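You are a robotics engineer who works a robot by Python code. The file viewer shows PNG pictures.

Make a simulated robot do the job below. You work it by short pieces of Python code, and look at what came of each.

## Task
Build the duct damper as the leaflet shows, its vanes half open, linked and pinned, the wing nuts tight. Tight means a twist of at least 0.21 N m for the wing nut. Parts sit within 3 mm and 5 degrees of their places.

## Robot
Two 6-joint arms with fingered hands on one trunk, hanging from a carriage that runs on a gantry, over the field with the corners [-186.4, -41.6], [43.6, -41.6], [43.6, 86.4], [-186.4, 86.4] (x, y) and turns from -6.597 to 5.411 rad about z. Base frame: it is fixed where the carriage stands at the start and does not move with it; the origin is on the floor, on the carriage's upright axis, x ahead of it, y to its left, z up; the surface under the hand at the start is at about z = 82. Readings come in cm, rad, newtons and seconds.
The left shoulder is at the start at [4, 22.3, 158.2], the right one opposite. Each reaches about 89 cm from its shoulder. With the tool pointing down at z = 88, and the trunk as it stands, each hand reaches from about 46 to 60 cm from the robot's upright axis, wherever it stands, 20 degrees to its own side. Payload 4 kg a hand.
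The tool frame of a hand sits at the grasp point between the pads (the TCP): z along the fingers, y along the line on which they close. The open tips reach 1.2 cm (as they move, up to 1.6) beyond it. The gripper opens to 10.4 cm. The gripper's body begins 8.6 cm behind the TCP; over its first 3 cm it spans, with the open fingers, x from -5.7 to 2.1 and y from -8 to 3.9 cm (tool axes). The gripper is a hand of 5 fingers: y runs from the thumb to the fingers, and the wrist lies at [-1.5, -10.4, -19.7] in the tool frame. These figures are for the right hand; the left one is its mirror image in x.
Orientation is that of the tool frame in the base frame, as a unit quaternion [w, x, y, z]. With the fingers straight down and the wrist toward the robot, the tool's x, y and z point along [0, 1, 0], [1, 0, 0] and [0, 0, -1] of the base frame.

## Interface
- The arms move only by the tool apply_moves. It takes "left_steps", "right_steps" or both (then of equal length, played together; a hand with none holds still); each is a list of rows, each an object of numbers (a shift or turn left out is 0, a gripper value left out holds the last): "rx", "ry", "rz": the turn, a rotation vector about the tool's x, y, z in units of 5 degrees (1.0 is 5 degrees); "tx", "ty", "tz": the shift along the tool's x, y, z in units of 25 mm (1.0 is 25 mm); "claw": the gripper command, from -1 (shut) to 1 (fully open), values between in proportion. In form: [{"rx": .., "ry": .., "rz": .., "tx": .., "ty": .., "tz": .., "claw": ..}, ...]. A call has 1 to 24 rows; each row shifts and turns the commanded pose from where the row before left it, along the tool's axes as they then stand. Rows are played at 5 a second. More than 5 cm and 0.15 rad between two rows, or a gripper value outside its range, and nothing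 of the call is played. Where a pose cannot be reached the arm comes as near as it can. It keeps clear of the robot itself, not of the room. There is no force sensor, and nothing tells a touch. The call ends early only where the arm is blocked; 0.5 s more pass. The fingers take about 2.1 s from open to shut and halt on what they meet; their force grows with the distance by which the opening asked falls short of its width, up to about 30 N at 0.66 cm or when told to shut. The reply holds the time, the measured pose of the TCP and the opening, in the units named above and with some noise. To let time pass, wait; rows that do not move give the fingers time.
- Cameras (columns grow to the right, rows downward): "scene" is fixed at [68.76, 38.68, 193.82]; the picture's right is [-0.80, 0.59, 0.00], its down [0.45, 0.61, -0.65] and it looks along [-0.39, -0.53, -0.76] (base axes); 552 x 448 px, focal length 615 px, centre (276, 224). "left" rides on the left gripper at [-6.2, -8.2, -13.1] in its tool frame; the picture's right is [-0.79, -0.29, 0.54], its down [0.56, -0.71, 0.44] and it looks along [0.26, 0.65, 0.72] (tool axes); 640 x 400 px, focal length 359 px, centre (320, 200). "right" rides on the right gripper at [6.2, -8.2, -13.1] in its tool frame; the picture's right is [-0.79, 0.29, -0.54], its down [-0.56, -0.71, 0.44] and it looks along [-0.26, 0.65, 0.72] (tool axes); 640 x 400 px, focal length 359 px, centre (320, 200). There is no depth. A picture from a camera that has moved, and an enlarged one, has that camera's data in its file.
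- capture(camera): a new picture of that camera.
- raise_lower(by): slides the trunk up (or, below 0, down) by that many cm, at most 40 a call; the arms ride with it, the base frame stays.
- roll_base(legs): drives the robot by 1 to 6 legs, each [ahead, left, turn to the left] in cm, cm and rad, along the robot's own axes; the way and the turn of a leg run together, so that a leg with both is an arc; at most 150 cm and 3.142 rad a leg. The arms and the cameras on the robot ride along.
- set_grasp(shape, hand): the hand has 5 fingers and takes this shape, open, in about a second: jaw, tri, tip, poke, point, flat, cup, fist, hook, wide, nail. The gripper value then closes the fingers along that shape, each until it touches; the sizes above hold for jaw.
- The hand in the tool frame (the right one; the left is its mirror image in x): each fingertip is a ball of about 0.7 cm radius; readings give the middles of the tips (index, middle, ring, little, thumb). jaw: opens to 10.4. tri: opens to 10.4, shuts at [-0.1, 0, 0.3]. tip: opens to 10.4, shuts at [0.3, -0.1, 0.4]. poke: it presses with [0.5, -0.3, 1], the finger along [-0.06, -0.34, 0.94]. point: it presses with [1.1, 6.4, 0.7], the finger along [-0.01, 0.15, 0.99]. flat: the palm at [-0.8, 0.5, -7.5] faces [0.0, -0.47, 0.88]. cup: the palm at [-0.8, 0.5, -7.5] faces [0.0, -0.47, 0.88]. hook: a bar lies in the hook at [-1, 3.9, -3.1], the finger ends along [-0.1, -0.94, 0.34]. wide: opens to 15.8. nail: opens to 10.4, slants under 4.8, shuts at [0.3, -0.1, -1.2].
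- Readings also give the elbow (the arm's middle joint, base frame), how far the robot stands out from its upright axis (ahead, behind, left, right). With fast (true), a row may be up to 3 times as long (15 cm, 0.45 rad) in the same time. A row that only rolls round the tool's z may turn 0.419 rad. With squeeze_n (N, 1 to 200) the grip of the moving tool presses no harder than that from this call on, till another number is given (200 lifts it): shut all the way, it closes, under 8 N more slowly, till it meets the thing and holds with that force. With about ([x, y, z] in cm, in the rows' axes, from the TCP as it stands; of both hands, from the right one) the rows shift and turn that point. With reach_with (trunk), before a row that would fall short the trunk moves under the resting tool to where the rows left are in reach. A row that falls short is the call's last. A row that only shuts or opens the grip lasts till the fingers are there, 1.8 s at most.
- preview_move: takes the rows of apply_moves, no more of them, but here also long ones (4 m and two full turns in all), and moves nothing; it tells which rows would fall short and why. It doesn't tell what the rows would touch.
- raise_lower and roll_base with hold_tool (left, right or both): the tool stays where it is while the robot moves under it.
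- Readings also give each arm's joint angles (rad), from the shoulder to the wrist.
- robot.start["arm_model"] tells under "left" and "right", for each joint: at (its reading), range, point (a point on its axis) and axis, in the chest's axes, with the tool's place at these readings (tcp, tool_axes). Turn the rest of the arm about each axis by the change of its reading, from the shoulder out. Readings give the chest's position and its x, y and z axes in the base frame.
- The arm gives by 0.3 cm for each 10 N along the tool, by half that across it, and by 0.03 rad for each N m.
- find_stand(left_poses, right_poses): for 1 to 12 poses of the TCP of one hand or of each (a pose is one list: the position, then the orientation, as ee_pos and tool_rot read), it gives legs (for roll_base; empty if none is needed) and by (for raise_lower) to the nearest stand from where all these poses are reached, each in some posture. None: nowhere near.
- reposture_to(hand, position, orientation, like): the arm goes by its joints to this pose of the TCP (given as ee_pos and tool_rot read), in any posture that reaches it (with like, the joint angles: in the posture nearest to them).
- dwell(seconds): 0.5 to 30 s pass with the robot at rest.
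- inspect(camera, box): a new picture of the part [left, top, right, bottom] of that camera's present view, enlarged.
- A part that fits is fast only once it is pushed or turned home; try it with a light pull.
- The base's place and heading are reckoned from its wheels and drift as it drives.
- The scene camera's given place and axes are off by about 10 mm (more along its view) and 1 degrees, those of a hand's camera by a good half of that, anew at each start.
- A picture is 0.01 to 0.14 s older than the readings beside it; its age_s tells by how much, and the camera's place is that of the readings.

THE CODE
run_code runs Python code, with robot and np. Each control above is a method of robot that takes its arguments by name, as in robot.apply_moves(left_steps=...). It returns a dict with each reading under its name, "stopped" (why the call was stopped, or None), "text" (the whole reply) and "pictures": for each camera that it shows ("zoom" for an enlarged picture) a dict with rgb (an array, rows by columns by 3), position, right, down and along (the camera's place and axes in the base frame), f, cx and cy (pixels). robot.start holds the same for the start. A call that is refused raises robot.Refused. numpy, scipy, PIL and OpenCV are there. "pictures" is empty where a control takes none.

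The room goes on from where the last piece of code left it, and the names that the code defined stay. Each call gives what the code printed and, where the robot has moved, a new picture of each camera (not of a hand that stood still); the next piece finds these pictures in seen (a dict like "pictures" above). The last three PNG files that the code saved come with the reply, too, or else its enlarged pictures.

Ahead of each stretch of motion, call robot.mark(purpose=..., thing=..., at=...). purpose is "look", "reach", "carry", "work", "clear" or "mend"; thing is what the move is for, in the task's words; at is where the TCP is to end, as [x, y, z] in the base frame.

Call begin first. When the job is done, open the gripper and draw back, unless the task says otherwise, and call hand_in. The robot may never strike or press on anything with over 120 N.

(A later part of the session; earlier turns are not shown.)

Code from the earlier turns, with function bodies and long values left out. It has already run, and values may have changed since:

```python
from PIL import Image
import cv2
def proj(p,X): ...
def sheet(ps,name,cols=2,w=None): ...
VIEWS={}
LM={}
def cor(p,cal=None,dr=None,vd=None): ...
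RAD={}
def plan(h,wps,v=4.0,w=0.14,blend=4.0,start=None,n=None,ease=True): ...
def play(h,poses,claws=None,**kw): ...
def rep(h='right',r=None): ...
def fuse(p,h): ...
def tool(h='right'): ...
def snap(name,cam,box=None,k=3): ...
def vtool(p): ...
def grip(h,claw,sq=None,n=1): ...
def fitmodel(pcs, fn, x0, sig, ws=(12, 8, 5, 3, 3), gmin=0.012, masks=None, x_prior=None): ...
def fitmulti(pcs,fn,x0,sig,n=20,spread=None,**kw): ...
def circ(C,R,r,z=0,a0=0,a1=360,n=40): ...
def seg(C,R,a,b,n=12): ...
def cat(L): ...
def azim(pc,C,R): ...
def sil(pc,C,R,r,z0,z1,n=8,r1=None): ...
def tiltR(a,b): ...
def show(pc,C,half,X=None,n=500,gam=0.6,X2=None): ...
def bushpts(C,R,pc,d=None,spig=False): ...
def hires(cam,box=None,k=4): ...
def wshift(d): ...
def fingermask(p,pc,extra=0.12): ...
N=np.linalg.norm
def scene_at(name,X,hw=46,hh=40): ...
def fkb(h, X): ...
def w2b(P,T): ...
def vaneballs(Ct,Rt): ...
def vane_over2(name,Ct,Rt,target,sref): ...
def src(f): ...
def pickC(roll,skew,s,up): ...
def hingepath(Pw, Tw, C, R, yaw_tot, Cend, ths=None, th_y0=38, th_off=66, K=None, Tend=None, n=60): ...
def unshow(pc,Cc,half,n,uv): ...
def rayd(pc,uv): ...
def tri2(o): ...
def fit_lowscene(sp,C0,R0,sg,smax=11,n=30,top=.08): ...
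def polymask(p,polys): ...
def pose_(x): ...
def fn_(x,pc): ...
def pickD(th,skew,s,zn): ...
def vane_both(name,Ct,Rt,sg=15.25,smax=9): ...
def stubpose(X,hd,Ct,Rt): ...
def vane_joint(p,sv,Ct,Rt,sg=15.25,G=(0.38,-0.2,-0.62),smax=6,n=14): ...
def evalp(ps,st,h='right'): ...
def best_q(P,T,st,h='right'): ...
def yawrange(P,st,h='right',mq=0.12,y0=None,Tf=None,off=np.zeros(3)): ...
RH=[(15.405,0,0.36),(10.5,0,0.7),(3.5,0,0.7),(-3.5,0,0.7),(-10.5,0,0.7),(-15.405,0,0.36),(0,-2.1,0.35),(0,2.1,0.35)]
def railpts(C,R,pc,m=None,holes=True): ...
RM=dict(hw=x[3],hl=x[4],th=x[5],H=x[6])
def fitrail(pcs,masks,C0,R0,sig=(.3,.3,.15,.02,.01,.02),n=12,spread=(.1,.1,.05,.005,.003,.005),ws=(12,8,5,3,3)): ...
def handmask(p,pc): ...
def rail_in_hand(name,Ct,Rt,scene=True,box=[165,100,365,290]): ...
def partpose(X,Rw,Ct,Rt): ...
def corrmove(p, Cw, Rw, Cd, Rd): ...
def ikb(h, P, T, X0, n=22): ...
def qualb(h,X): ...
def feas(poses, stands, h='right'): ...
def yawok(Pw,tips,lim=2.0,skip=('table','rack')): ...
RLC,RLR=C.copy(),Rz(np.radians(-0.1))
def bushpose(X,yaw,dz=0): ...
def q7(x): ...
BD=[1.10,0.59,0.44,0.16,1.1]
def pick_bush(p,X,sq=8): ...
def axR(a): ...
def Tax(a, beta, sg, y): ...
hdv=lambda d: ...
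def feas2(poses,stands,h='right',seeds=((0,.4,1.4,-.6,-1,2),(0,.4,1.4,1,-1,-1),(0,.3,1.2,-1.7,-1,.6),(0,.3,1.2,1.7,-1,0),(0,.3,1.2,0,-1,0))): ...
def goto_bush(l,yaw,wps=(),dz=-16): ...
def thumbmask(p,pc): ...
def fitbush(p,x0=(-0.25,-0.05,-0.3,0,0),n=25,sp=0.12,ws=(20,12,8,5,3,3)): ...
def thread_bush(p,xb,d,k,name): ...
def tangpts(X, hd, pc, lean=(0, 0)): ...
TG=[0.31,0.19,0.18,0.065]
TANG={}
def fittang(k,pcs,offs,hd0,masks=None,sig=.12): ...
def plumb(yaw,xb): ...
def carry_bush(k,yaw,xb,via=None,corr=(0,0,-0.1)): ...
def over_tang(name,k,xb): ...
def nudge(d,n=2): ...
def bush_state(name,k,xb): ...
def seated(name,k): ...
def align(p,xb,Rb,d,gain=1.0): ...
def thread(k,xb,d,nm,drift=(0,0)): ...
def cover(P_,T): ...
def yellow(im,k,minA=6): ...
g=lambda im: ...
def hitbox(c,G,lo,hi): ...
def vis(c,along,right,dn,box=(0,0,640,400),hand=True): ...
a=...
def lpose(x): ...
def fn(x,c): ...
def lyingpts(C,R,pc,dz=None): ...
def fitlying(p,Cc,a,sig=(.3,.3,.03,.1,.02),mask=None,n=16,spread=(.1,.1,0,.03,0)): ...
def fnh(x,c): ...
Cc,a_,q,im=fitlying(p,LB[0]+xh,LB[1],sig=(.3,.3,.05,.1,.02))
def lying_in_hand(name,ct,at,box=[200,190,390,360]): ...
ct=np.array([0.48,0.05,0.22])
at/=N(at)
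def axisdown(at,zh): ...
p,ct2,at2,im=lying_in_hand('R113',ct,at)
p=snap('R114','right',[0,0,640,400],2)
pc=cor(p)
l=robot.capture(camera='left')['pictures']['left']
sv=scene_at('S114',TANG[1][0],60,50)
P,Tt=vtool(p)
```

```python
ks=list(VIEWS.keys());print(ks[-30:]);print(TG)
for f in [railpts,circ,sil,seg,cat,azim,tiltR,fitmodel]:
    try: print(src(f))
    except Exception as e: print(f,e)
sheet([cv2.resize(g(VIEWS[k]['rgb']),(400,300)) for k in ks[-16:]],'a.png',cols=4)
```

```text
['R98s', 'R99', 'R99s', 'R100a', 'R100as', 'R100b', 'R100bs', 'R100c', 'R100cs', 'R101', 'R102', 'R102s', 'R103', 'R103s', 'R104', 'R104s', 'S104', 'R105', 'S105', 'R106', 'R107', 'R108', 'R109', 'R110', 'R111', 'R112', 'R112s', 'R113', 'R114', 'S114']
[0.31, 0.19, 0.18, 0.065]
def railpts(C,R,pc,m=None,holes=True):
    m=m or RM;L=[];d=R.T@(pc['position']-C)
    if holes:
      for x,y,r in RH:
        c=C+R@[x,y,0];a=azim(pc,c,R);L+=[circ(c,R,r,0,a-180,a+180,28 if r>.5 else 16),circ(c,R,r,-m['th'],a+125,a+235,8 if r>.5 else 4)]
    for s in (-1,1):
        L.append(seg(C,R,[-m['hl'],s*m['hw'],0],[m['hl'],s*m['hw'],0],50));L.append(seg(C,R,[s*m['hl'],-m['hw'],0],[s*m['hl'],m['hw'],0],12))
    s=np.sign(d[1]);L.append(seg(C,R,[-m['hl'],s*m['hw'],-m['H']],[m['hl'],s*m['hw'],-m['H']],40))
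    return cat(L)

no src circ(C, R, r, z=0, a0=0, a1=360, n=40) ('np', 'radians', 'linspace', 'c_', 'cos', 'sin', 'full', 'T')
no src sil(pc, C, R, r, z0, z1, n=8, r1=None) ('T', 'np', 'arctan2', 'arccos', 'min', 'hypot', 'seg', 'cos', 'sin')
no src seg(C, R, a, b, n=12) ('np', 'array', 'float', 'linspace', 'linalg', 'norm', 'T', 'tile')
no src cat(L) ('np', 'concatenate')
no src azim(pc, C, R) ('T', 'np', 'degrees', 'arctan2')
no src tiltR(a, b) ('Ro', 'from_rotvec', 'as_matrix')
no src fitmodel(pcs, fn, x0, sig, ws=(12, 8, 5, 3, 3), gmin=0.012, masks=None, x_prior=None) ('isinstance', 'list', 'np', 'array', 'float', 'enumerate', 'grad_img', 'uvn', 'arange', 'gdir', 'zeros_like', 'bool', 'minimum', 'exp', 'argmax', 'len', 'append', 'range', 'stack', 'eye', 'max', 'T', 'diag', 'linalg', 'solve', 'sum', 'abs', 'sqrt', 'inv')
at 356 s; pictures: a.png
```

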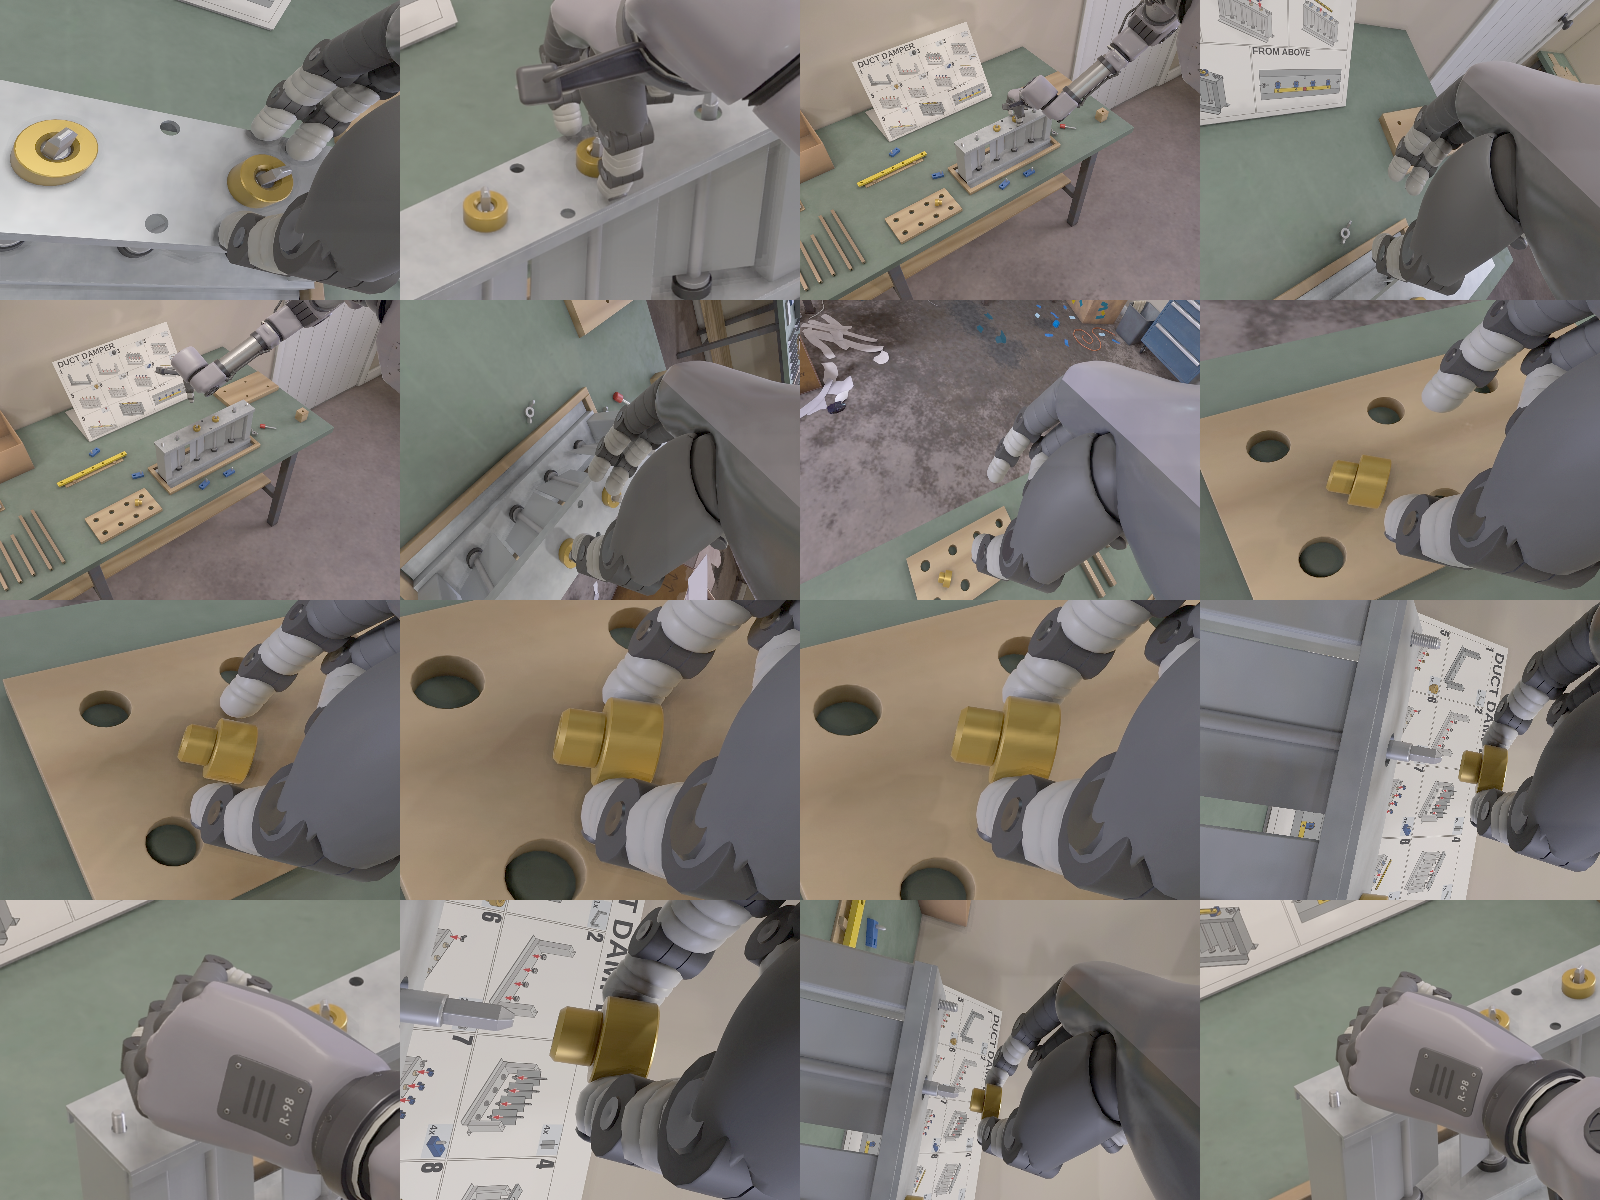

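```python
def lyp2(C,R,pc,D,dz):
    rf,rs,Lf,Lt,cf,cs=D;a=azim(pc,C,R)
    L=sil(pc,C,R,rf,-0.1,-0.92,12)+sil(pc,C,R,rs,-1.3,-1.78,10)
    # end faces: outlines only
    if dz>0.5: L+=[circ(C,R,rf-cf,0,a+110,a+250,20),circ(C,R,rs-cs,-Lt,a-60,a+60,16)]
    elif dz<-2.5: L+=[circ(C,R,rf-cf,0,a-65,a+65,24),circ(C,R,rs-cs,-Lt,a+120,a+240,16)]
    else: L+=[circ(C,R,rf-cf,0,a-65,a+65,24),circ(C,R,rs-cs,-Lt,a-60,a+60,16)]
    return cat(L)
offs={}
for vn in ['R108','R109']:
    pv=VIEWS[vn];c=cor(pv);ks_=[k for k in ['k0','k1','k2','k3','k4','k5','k6','k7'] if (lambda u:(30<u[0]<c['rgb'].shape[1]-30 and 30<u[1]<c['rgb'].shape[0]-30))(proj(c,LM[k]))]
    fn=lambda x,c:cat([circ(LM[k]+x[:3],np.eye(3),RAD[k]+x[3],0,n=40) for k in ks_])
    x,q,sd=fitmulti([c],fn,np.zeros(4),[.3,.3,.3,.02],n=12,spread=[.1,.1,.05,0],masks=[fingermask(pv,c)],gmin=0.006,ws=(12,8,5,3,3));print(vn,ks_,q,x,sd);offs[vn]=x[:3]
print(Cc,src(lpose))
ims=[]
for vn in ['R108','R109']:
    pv=VIEWS[vn];c=cor(pv);print(vn,c['position'],c['f']);ims.append(show(c,Cc,2.0,None,600))
sheet(ims,'a.png')
```

```text
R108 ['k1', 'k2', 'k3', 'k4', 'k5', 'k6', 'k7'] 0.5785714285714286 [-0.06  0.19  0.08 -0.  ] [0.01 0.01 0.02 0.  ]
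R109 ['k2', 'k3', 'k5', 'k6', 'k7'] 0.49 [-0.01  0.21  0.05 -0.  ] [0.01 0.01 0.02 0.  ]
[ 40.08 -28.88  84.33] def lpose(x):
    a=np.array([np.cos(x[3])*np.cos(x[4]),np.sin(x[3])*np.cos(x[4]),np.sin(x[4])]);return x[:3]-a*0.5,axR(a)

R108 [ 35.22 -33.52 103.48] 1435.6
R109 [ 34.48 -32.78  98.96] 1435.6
at 356 s; pictures: a.png
```

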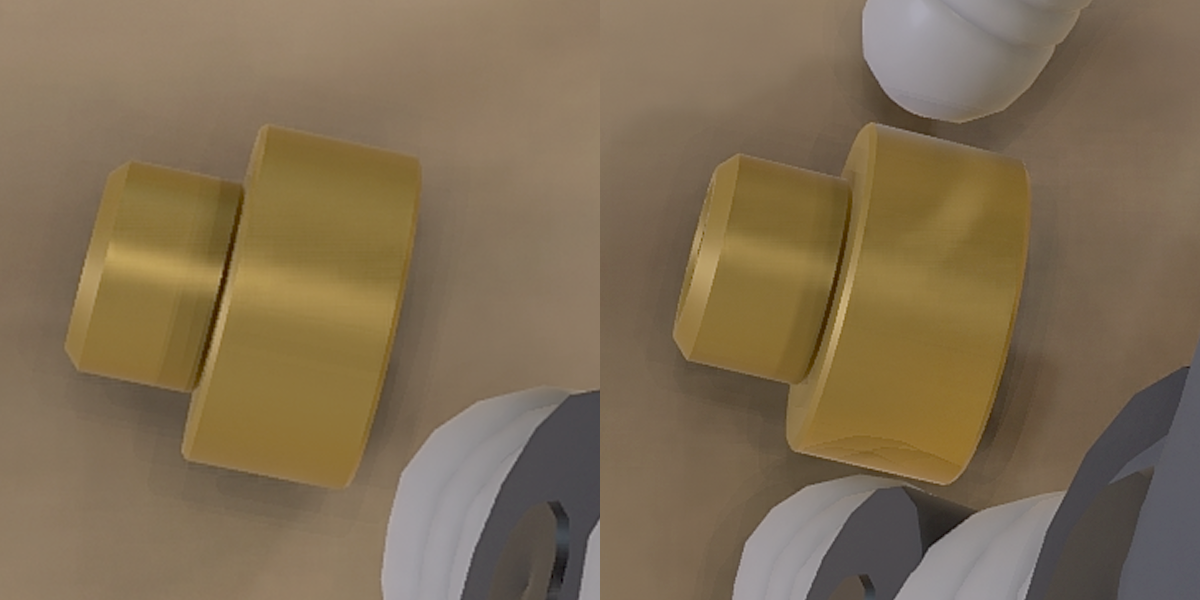

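```python
from scipy.optimize import least_squares
from scipy.spatial import ConvexHull
from scipy import ndimage as ndi
def projs(c,X):
    d=np.atleast_2d(X)-c['position'];z=d@c['along'];return np.c_[c['cx']+c['f']*(d@c['right'])/z,c['cy']+c['f']*(d@c['down'])/z]
def hullsd(uvm,pts):
    e=ConvexHull(uvm).equations;return (pts@e[:,:2].T+e[:,2]).max(1)
def ring(C,R,r,z,n=48):
    a=np.linspace(0,2*np.pi,n,endpoint=False);return C+np.c_[r*np.cos(a),r*np.sin(a),np.full(n,z)]@R.T
def bushsd(c,C,R,D,pts):
    rf,rs,Lf,Lt,cf,cs,cs2=D
    A=np.r_[ring(C,R,rf-cf,0),ring(C,R,rf,-cf),ring(C,R,rf,-Lf+cf),ring(C,R,rf-cf,-Lf)];B=np.r_[ring(C,R,rs,-Lf),ring(C,R,rs,-Lt+cs2),ring(C,R,rs-cs,-Lt)]
    return np.minimum(hullsd(projs(c,A),pts),hullsd(projs(c,B),pts))
def ycont(c,Cw,mask=None,thr=0.36,rad=1.7):
    im=c['rgb'].astype(float);y=ndi.gaussian_filter((im[...,0]-im[...,2])/(im[...,0]+im[...,2]+5),0.7)
    m=(y>thr).astype(np.uint8);n,lab=cv2.connectedComponents(m);u,v=projs(c,Cw)[0];m=ndi.binary_fill_holes(lab==lab[int(v),int(u)]).astype(np.uint8)
    cs=max(cv2.findContours(m,cv2.RETR_EXTERNAL,cv2.CHAIN_APPROX_NONE)[0],key=len)[:,0].astype(float)
    sm=ndi.gaussian_filter1d(cs,3,axis=0,mode='wrap');t=np.roll(sm,-2,0)-np.roll(sm,2,0);t/=np.linalg.norm(t,axis=1,keepdims=True);nr=np.c_[t[:,1],-t[:,0]]
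    s=np.arange(-6,6.01,0.25);G=sm[:,None]+s[None,:,None]*nr[:,None]
    prof=np.stack([ndi.map_coordinates(im[...,k],[G[...,1],G[...,0]],order=1) for k in range(3)],-1)
    a,b=prof[:,:6].mean(1),prof[:,-6:].mean(1);w=((prof-a[:,None])*(b-a)[:,None]).sum(-1)/(((b-a)**2).sum(-1)[:,None]+1e-6)
    off=6-np.clip(w,-0.3,1.3).mean(1)*12.25+0.125
    pts=sm+off[:,None]*nr;ok=(np.linalg.norm(b-a,axis=1)>20)&(abs(off)<3)
    if mask is not None: ok&=~mask(pts)
    return pts[ok]
cs_={vn:cor(VIEWS[vn]) for vn in ['R108','R109']};pts={vn:ycont(cs_[vn],Cc) for vn in cs_}
a0=np.array([-0.95,0.3,0]);print(a if 'a' in globals() else None)
def res(x):
    D=x[:7];out=[]
    for i,vn in enumerate(cs_):
        xx=np.r_[x[7+2*i:9+2*i],83.18+D[0]+offs[vn][2],x[11],0];C,R=lpose(xx);out.append(bushsd(cs_[vn],C,R,D,pts[vn]))
    return np.concatenate(out)
best=None
for h in np.radians(np.arange(0,360,45)):
    r_=least_squares(res,np.r_[1.1,.67,1.02,1.95,.05,.1,.15,Cc[:2],Cc[:2],h],loss='soft_l1',f_scale=0.5,max_nfev=60)
    if best is None or r_.cost<best.cost: best=r_
print(best.x.round(3).tolist(),np.median(abs(best.fun)));BD2=best.x[:7]
```

```text
-110
[1.089, 0.679, 1.086, 1.984, 0.025, 0.107, 0.117, 40.102, -28.939, 40.149, -28.924, 2.507] 0.4297414270106401
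at 356 s; pictures: none, as the robot has not moved
```

```python
def inhand2(p,ct,at,D=None):
    D=BD2 if D is None else D;pc=cor(p);P,Tt=vtool(p);R0=Tt@axR(at);tm=thumbmask(p,pc)
    def pose(x):
        R=R0@tiltR(x[3],x[4]);return P+Tt@(ct+x[:3])+R[:,2]*0.52,R
    pts=ycont(pc,P+Tt@ct,thr=0.33)
    from scipy.spatial import cKDTree
    ok=~tm(pts)
    for dx,dy in ((0,12),(12,0),(-12,0)): ok&=~tm(pts+[dx,dy])
    pts=pts[ok]
    r_=least_squares(lambda x:np.r_[bushsd(pc,*pose(x),D,pts),x[3:]/0.03],np.zeros(5),loss='soft_l1',f_scale=0.5)
    C,R=pose(r_.x);c2,a2=ct+r_.x[:3],-Tt.T@R[:,2];print('res %.2f'%np.median(abs(r_.fun)),'centre',c2,'axis',a2.round(3).tolist(),'tip',(c2+a2*(D[3]-0.52)))
    im=pc['rgb'].copy()
    for (u,v),e in zip(pts,r_.fun): cv2.circle(im,(int(round(u)),int(round(v))),1,(0,255,255) if abs(e)<0.8 else ((255,0,0) if e>0 else (0,0,255)),-1)
    u,v=projs(pc,P+Tt@ct)[0].astype(int);return c2,a2,cv2.resize(g(im)[max(v-200,0):v+200,max(u-250,0):u+150],(500,500))
ims=[]
for vn in ['R110','R111','R113']:
    c2,a2,im=inhand2(VIEWS[vn],ct,at);ims.append(im);print(VIEWS[vn]['tips'][[0,4]].tolist())
sheet(ims,'a.png',cols=3)
```

```text
res 0.47 centre [0.42 0.02 0.15] axis [0.912, -0.236, 0.335] tip [ 1.75 -0.33  0.64]
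[[0.67, 1.65, 0.45], [-0.12, -1.49, 0.31]]
res 0.50 centre [0.46 0.04 0.18] axis [0.913, -0.207, 0.351] tip [ 1.79 -0.26  0.7 ]
[[0.67, 1.57, 0.4], [0.0, -1.53, 0.33]]
res 1.01 centre [0.45 0.05 0.21] axis [0.893, -0.165, 0.417] tip [ 1.76 -0.19  0.82]
[[0.67, 1.57, 0.4], [0.0, -1.53, 0.33]]
at 356 s; pictures: a.png
```

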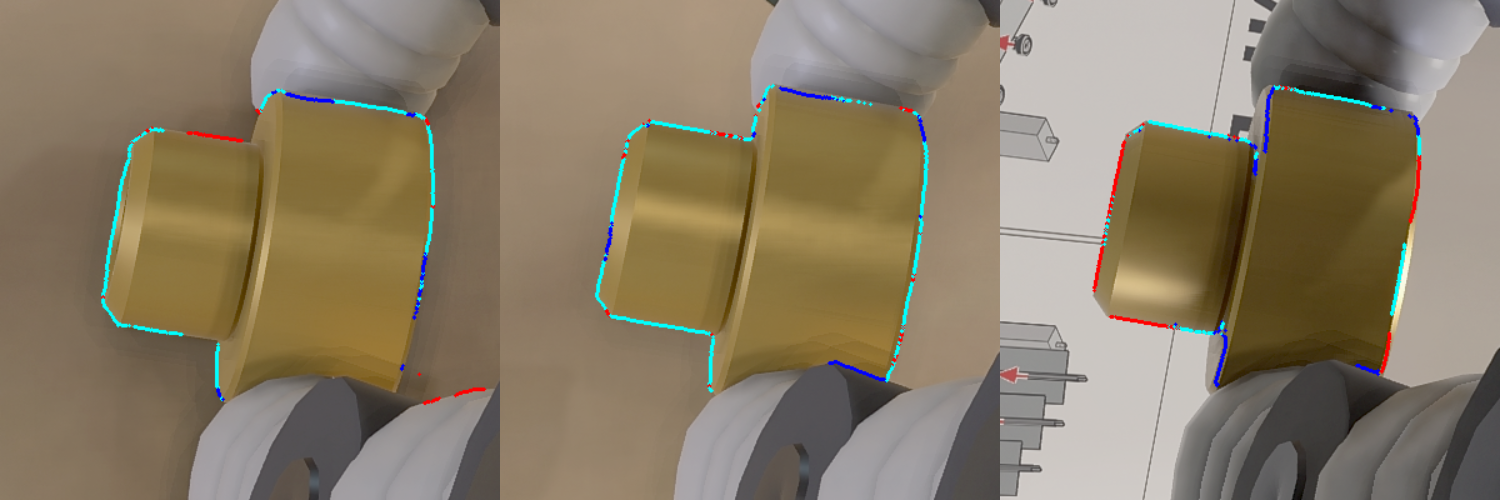

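```python
ct=np.array([0.46,0.04,0.19]);at=np.array([0.913,-0.21,0.345]);at/=N(at)
def sidefit(name,k=1,off0=(-0.07,0.12,0.05)):
    p=snap(name,'right',[150,60,380,400],5);pc=cor(p);P,Tt=vtool(p);I=np.eye(3)
    def fn(x,c):
        o=x[:3];L=[seg(RLC+o,RLR,[2,RM['hw'],0],[RM['hl'],RM['hw'],0],40),seg(RLC+o,RLR,[2,-RM['hw'],0],[RM['hl'],-RM['hw'],0],40),seg(RLC+o,RLR,[RM['hl'],RM['hw'],-0.02],[RM['hl'],RM['hw'],-RM['H']],10),seg(RLC+o,RLR,[RM['hl'],RM['hw'],0],[RM['hl'],-RM['hw'],0],10),seg(RLC+o,RLR,[2,RM['hw'],-RM['H']],[RM['hl'],RM['hw'],-RM['H']],30)]
        L+=[circ(LM['u1']+o,I,0.75,0,n=24)]+sil(c,LM['sR']+o,I,0.29,-0.15,-1.1,10)+[circ(LM['sR']+o,I,0.2,0,20,160,6)]+sil(c,LM['u2']+o,I,1.09,0.1,1.0,10)
        L+=[tangpts(TANG[k][0]+o+[x[3],0,0],np.radians(TANG[k][1]),c)]
        return cat(L)
    x,q,sd=fitmulti([pc],fn,np.r_[off0,0],[.3,.2,.2,.1],n=20,spread=[.08,.08,.06,.04],masks=[thumbmask(p,pc)],gmin=0.006,ws=(12,8,5,3,3))
    print('q %.2f'%q,x,sd);im=g(pc['rgb']).copy()
    for u,v in projs(pc,fn(x,pc)[0]): cv2.circle(im,(int(round(u)),int(round(v))),2,(0,255,255),-1)
    Image.fromarray(im).save('a.png');return p,x
p,x=sidefit('R115');P,Tt=vtool(p);tip=P+Tt@(ct+1.46*at);print('tip',tip,'axis',Tt@at,'to tang',TANG[1][0]+x[:3]+[x[3],0,0]-tip,RH,RM)
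```

```text
q 0.53 [-0.05  0.15 -0.02 -0.08] [0.   0.01 0.   0.01]
tip [ 22.45 -33.36 102.14] axis [ 0.01 -0.01 -1.  ] to tang [-0.    0.07 -0.92] [(15.405, 0, 0.36), (10.5, 0, 0.7), (3.5, 0, 0.7), (-3.5, 0, 0.7), (-10.5, 0, 0.7), (-15.405, 0, 0.36), (0, -2.1, 0.35), (0, 2.1, 0.35)] {'hw': 2.79, 'hl': 16.6, 'th': np.float64(0.30388479346036223), 'H': 1.22}
at 356 s; pictures: a.png
```

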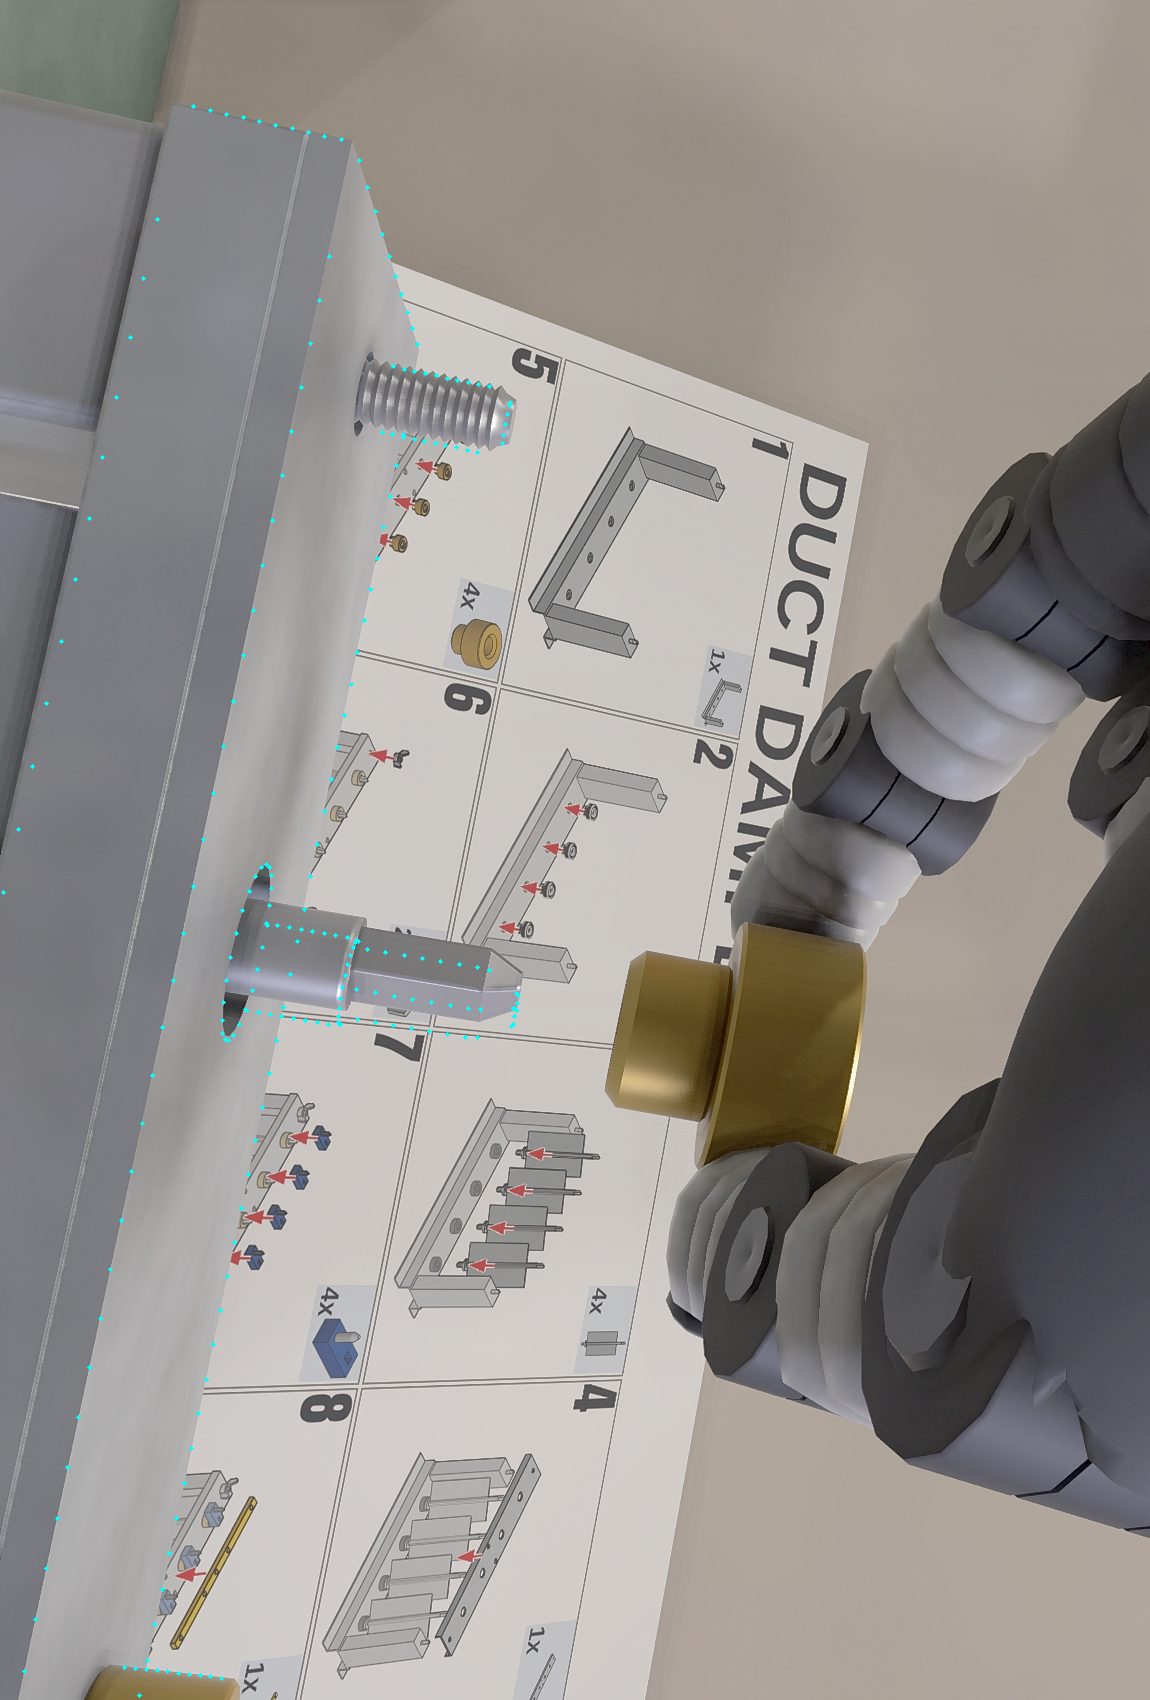

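```python
pc=cor(p)
def ony(c,u,v,y):
    d=c['along']+(u-c['cx'])/c['f']*c['right']+(v-c['cy'])/c['f']*c['down'];return c['position']+d*(y-c['position'][1])/d[1]
yv=TANG[1][0][1]+x[1]
tg=ony(pc,519,990,yv);print('tang tip',tg,'shaft',ony(pc,352,964,yv),'hole',LM['u1']+x[:3],'spigot tip px',projs(pc,tip))
d=tg-tip;print(d)
```

```text
tang tip [ 22.62 -33.29 101.22] shaft [ 22.61 -33.29  99.79] hole [ 22.57 -33.28  98.92] spigot tip px [[ 620.82 1025.96]]
[ 0.17  0.07 -0.92]
at 356 s; pictures: none, as the robot has not moved
```

```python
robot.mark(purpose='carry',thing='brass bush',at=[22.5,-33.3,101.9])
nudge([0.14,0.06,-0.72],2);rep()
def sidefit(name,off0=(-0.05,0.15,0.0)):
    p=snap(name,'right',[150,60,380,400],5);pc=cor(p);P,Tt=vtool(p);I=np.eye(3)
    def fn(x,c):
        o=x[:3];L=[seg(RLC+o,RLR,[2,RM['hw'],0],[RM['hl'],RM['hw'],0],40),seg(RLC+o,RLR,[2,-RM['hw'],0],[RM['hl'],-RM['hw'],0],40),seg(RLC+o,RLR,[RM['hl'],RM['hw'],-0.02],[RM['hl'],RM['hw'],-RM['H']],10),seg(RLC+o,RLR,[RM['hl'],RM['hw'],0],[RM['hl'],-RM['hw'],0],10)]
        L+=[circ(LM['u1']+o,I,0.72,0,n=24)]+sil(c,LM['sR']+o,I,0.29,-0.15,-1.1,10)+[circ(LM['sR']+o,I,0.2,0,20,160,6)]+sil(c,LM['u2']+o,I,1.09,0.1,1.0,10)
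        L+=sil(c,LM['u1']+o+[x[3],0,0],I,0.37,0.1,0.8,10)
        return cat(L)
    x,q,sd=fitmulti([pc],fn,np.r_[off0,0.03],[.3,.2,.2,.05],n=20,spread=[.08,.08,.06,.03],masks=[thumbmask(p,pc)],gmin=0.006,ws=(12,8,5,3,3))
    print('q %.2f'%q,x,sd);im=g(pc['rgb']).copy()
    for u,v in projs(pc,fn(x,pc)[0]): cv2.circle(im,(int(round(u)),int(round(v))),2,(0,255,255),-1)
    for r_,z_ in ((0.68,1.0),(0.68,1.33),(0.57,1.46),(1.09,-0.5)):
        for u,v in projs(pc,ring(P+Tt@(ct+z_*at),Tt@axR(at),r_,0,24)): cv2.circle(im,(int(round(u)),int(round(v))),1,(255,0,0),-1)
    Image.fromarray(im[200:1400,100:1150]).save('a.png');tip=P+Tt@(ct+1.46*at);print('tip rel hole',tip-LM['u1']-x[:3],'shaft rel hole x',x[3],'axis',(Tt@at).round(3).tolist());return p,x,tip
p,x,tip=sidefit('R116')
```

```text
right t 356.6 P [ 22.56 -33.29 103.3 ] dP [-0.16  0.3   0.41] dR [ 0.27 -0.65 -0.4 ] gap 1.74 q [-0.51  0.37  0.    1.98 -1.13 -1.37  0.5 ]
q 0.67 [-0.02  0.23 -0.04  0.01] [0.   0.01 0.   0.01]
tip rel hole [ 0.05 -0.06  2.46] shaft rel hole x 0.01368316890333152 axis [0.014, -0.009, -1.0]
at 357 s; pictures: scene, right, a.png
```

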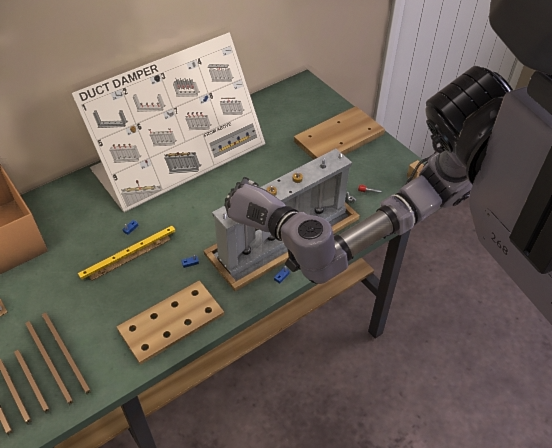

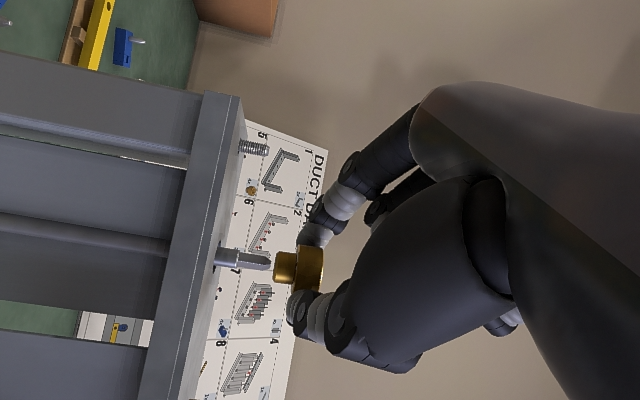

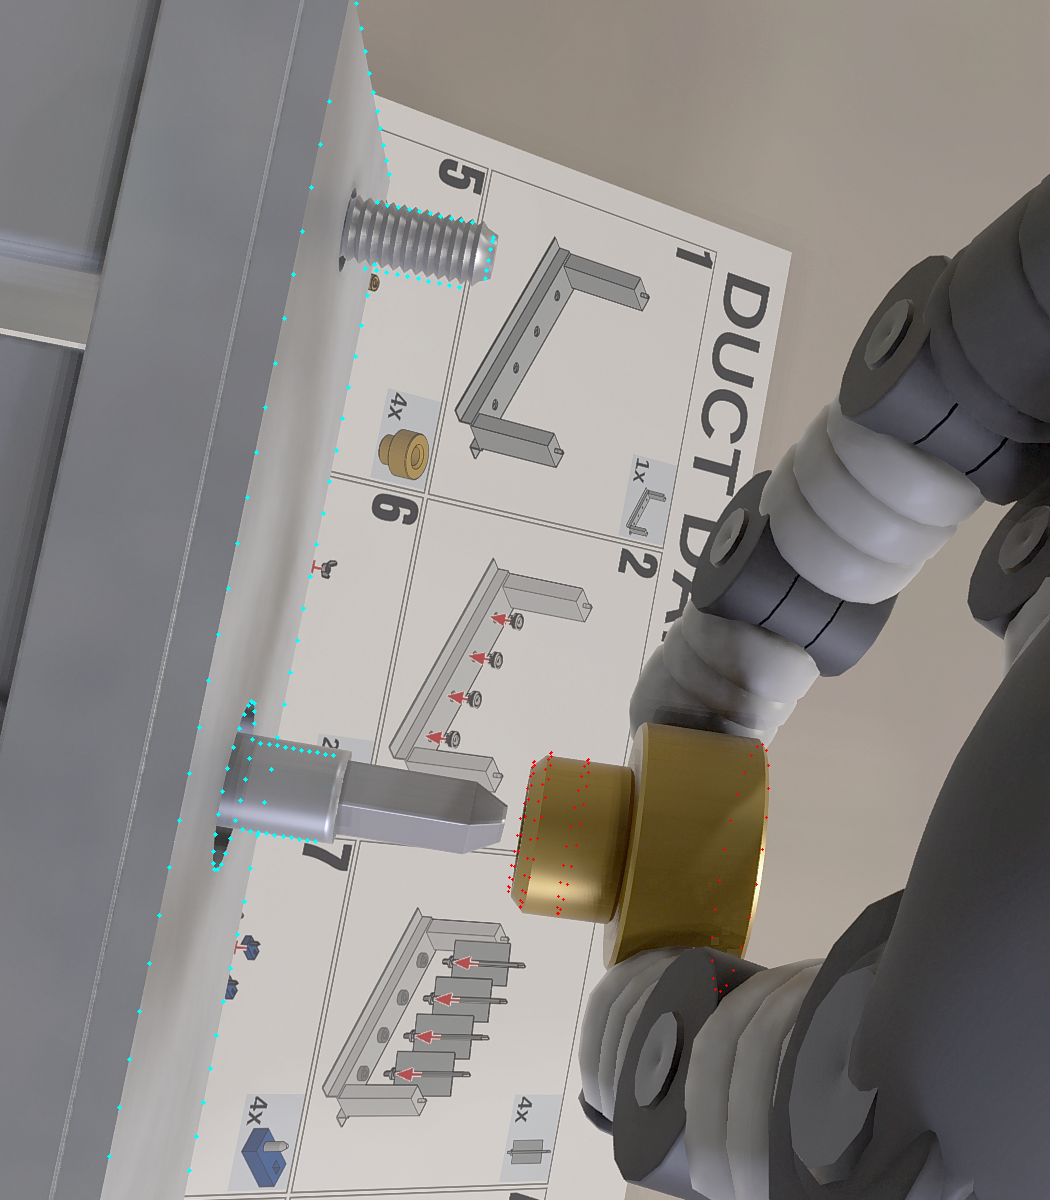

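```python
nudge([0.0,0.02,-0.85],3);rep();p,x,tip=sidefit('R117')
```

```text
right t 357.7 P [ 22.54 -33.39 102.5 ] dP [-0.18  0.18  0.46] dR [ 0.23 -0.57 -0.38] gap 1.74 q [-0.5   0.36  0.    1.95 -1.14 -1.35  0.52]
q 0.64 [-0.11  0.31  0.02 -0.07] [0.01 0.04 0.   0.02]
tip rel hole [ 0.12 -0.24  1.6 ] shaft rel hole x -0.07163483642055511 axis [0.013, -0.01, -1.0]
at 358 s; pictures: scene, right, a.png
```

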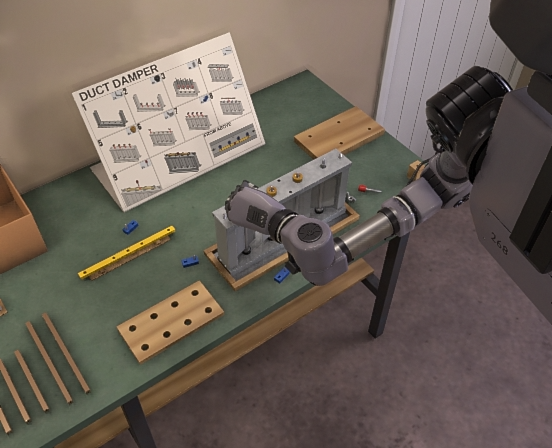

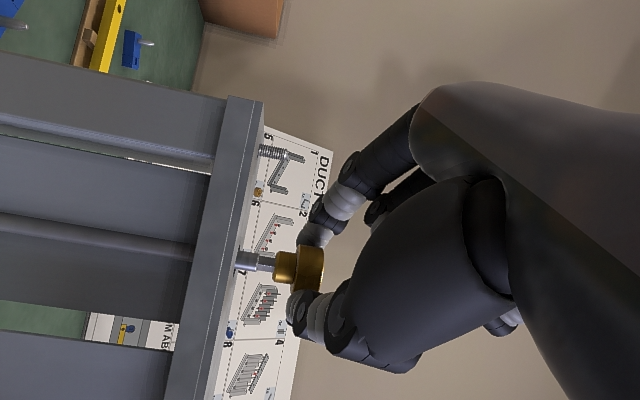

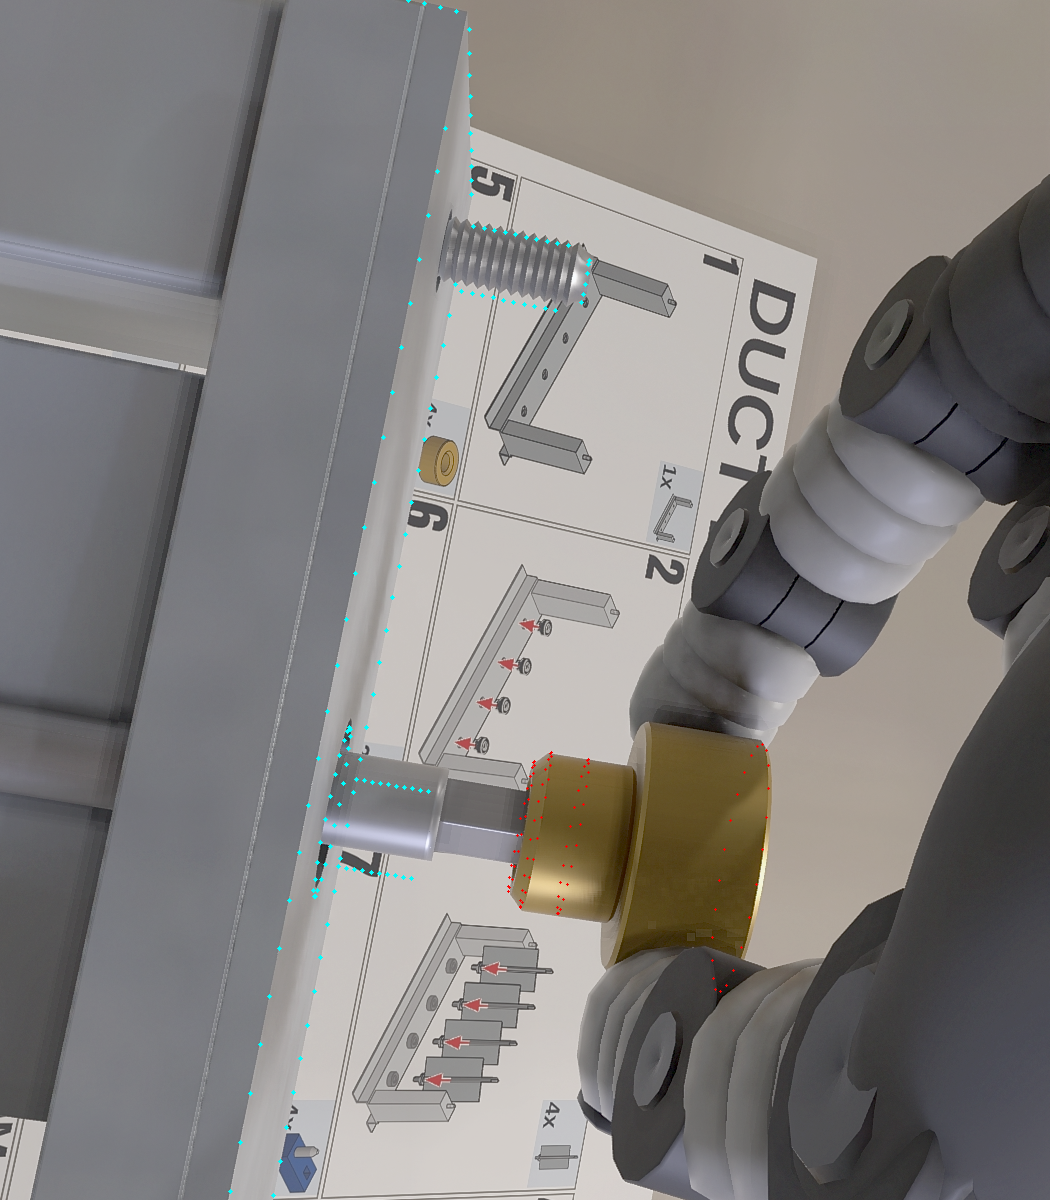

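```python
nudge([-0.02,0.1,-1.35],3);rep();p,x,tip=sidefit('R118')
```

```text
right t 358.5 P [ 22.55 -33.26 101.19] dP [-0.15  0.21  0.49] dR [ 0.24 -0.58 -0.48] gap 1.74 q [-0.5   0.34  0.    1.91 -1.17 -1.33  0.56]
q 0.41 [-0.05  0.05  0.15  0.04] [0.02 0.06 0.   0.02]
tip rel hole [0.07 0.14 0.15] shaft rel hole x 0.03829448632200468 axis [0.013, -0.01, -1.0]
at 359 s; pictures: scene, right, a.png
```

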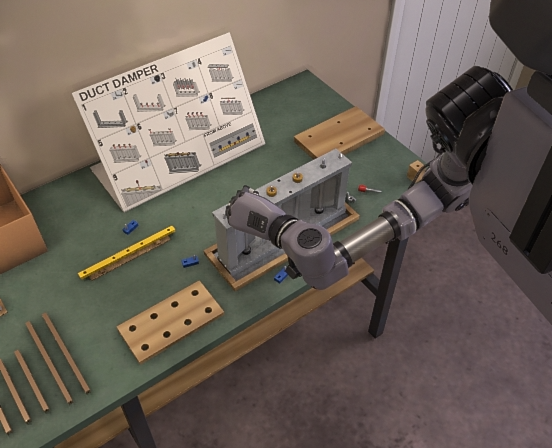

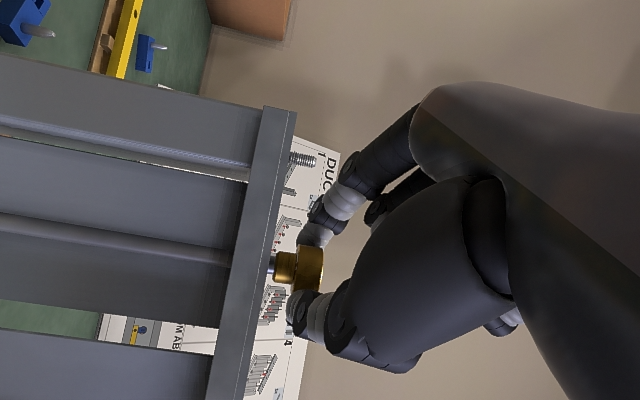

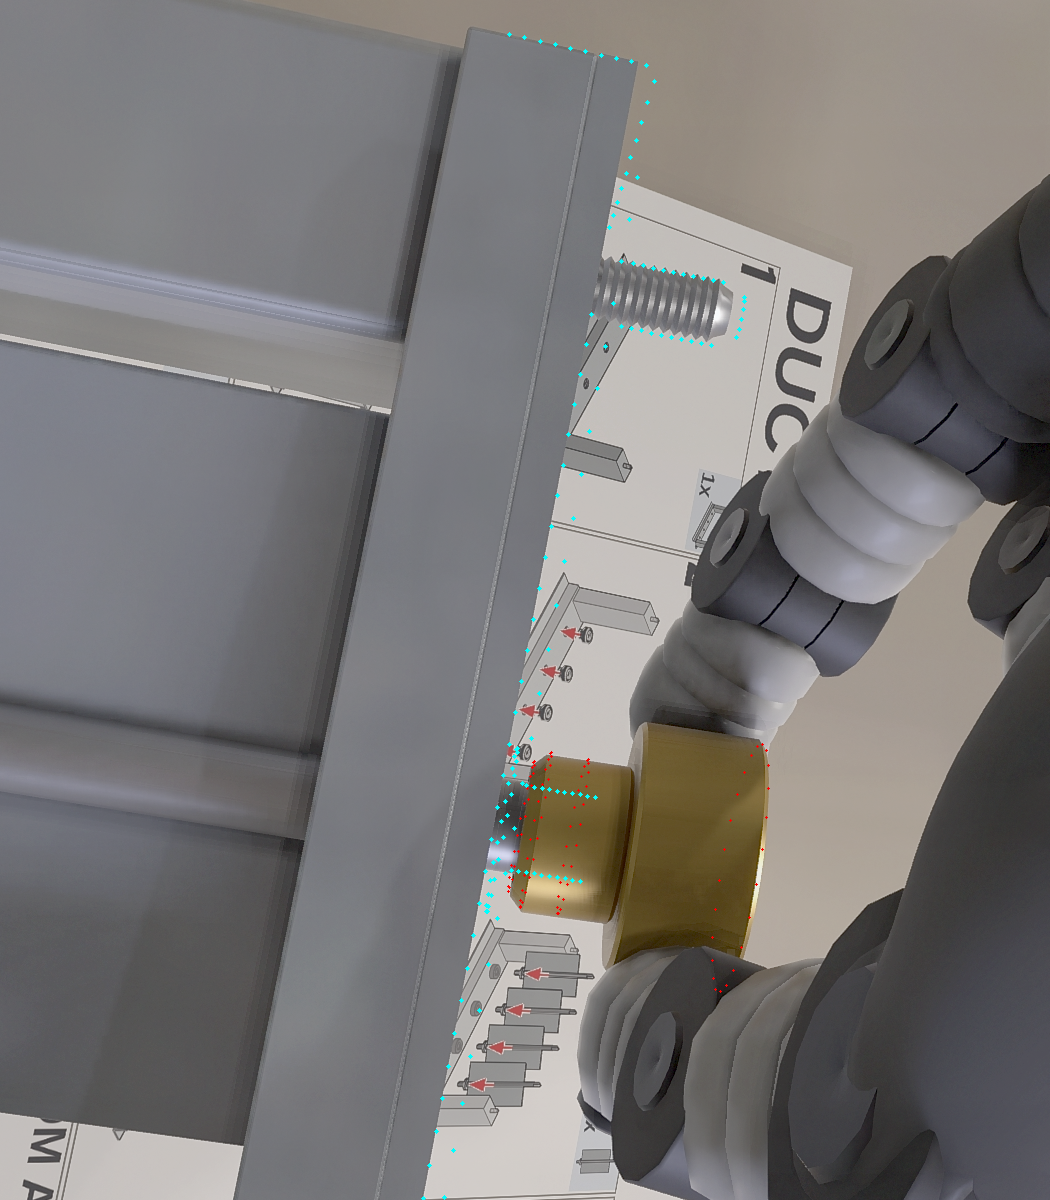

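```python
nudge([-0.04,-0.03,-0.55],3);rep();p,x,tip=sidefit('R119')
```

```text
right t 359.4 P [ 22.43 -33.28 100.49] dP [-0.22  0.22  0.35] dR [ 0.28 -0.63 -0.4 ] gap 1.74 q [-0.5   0.33  0.    1.89 -1.18 -1.32  0.57]
q 0.45 [ 0.04  0.34 -0.11  0.04] [0.02 0.09 0.01 0.03]
tip rel hole [-0.14 -0.17 -0.27] shaft rel hole x 0.0373289716830943 axis [0.014, -0.009, -1.0]
at 359 s; pictures: scene, right, a.png
```

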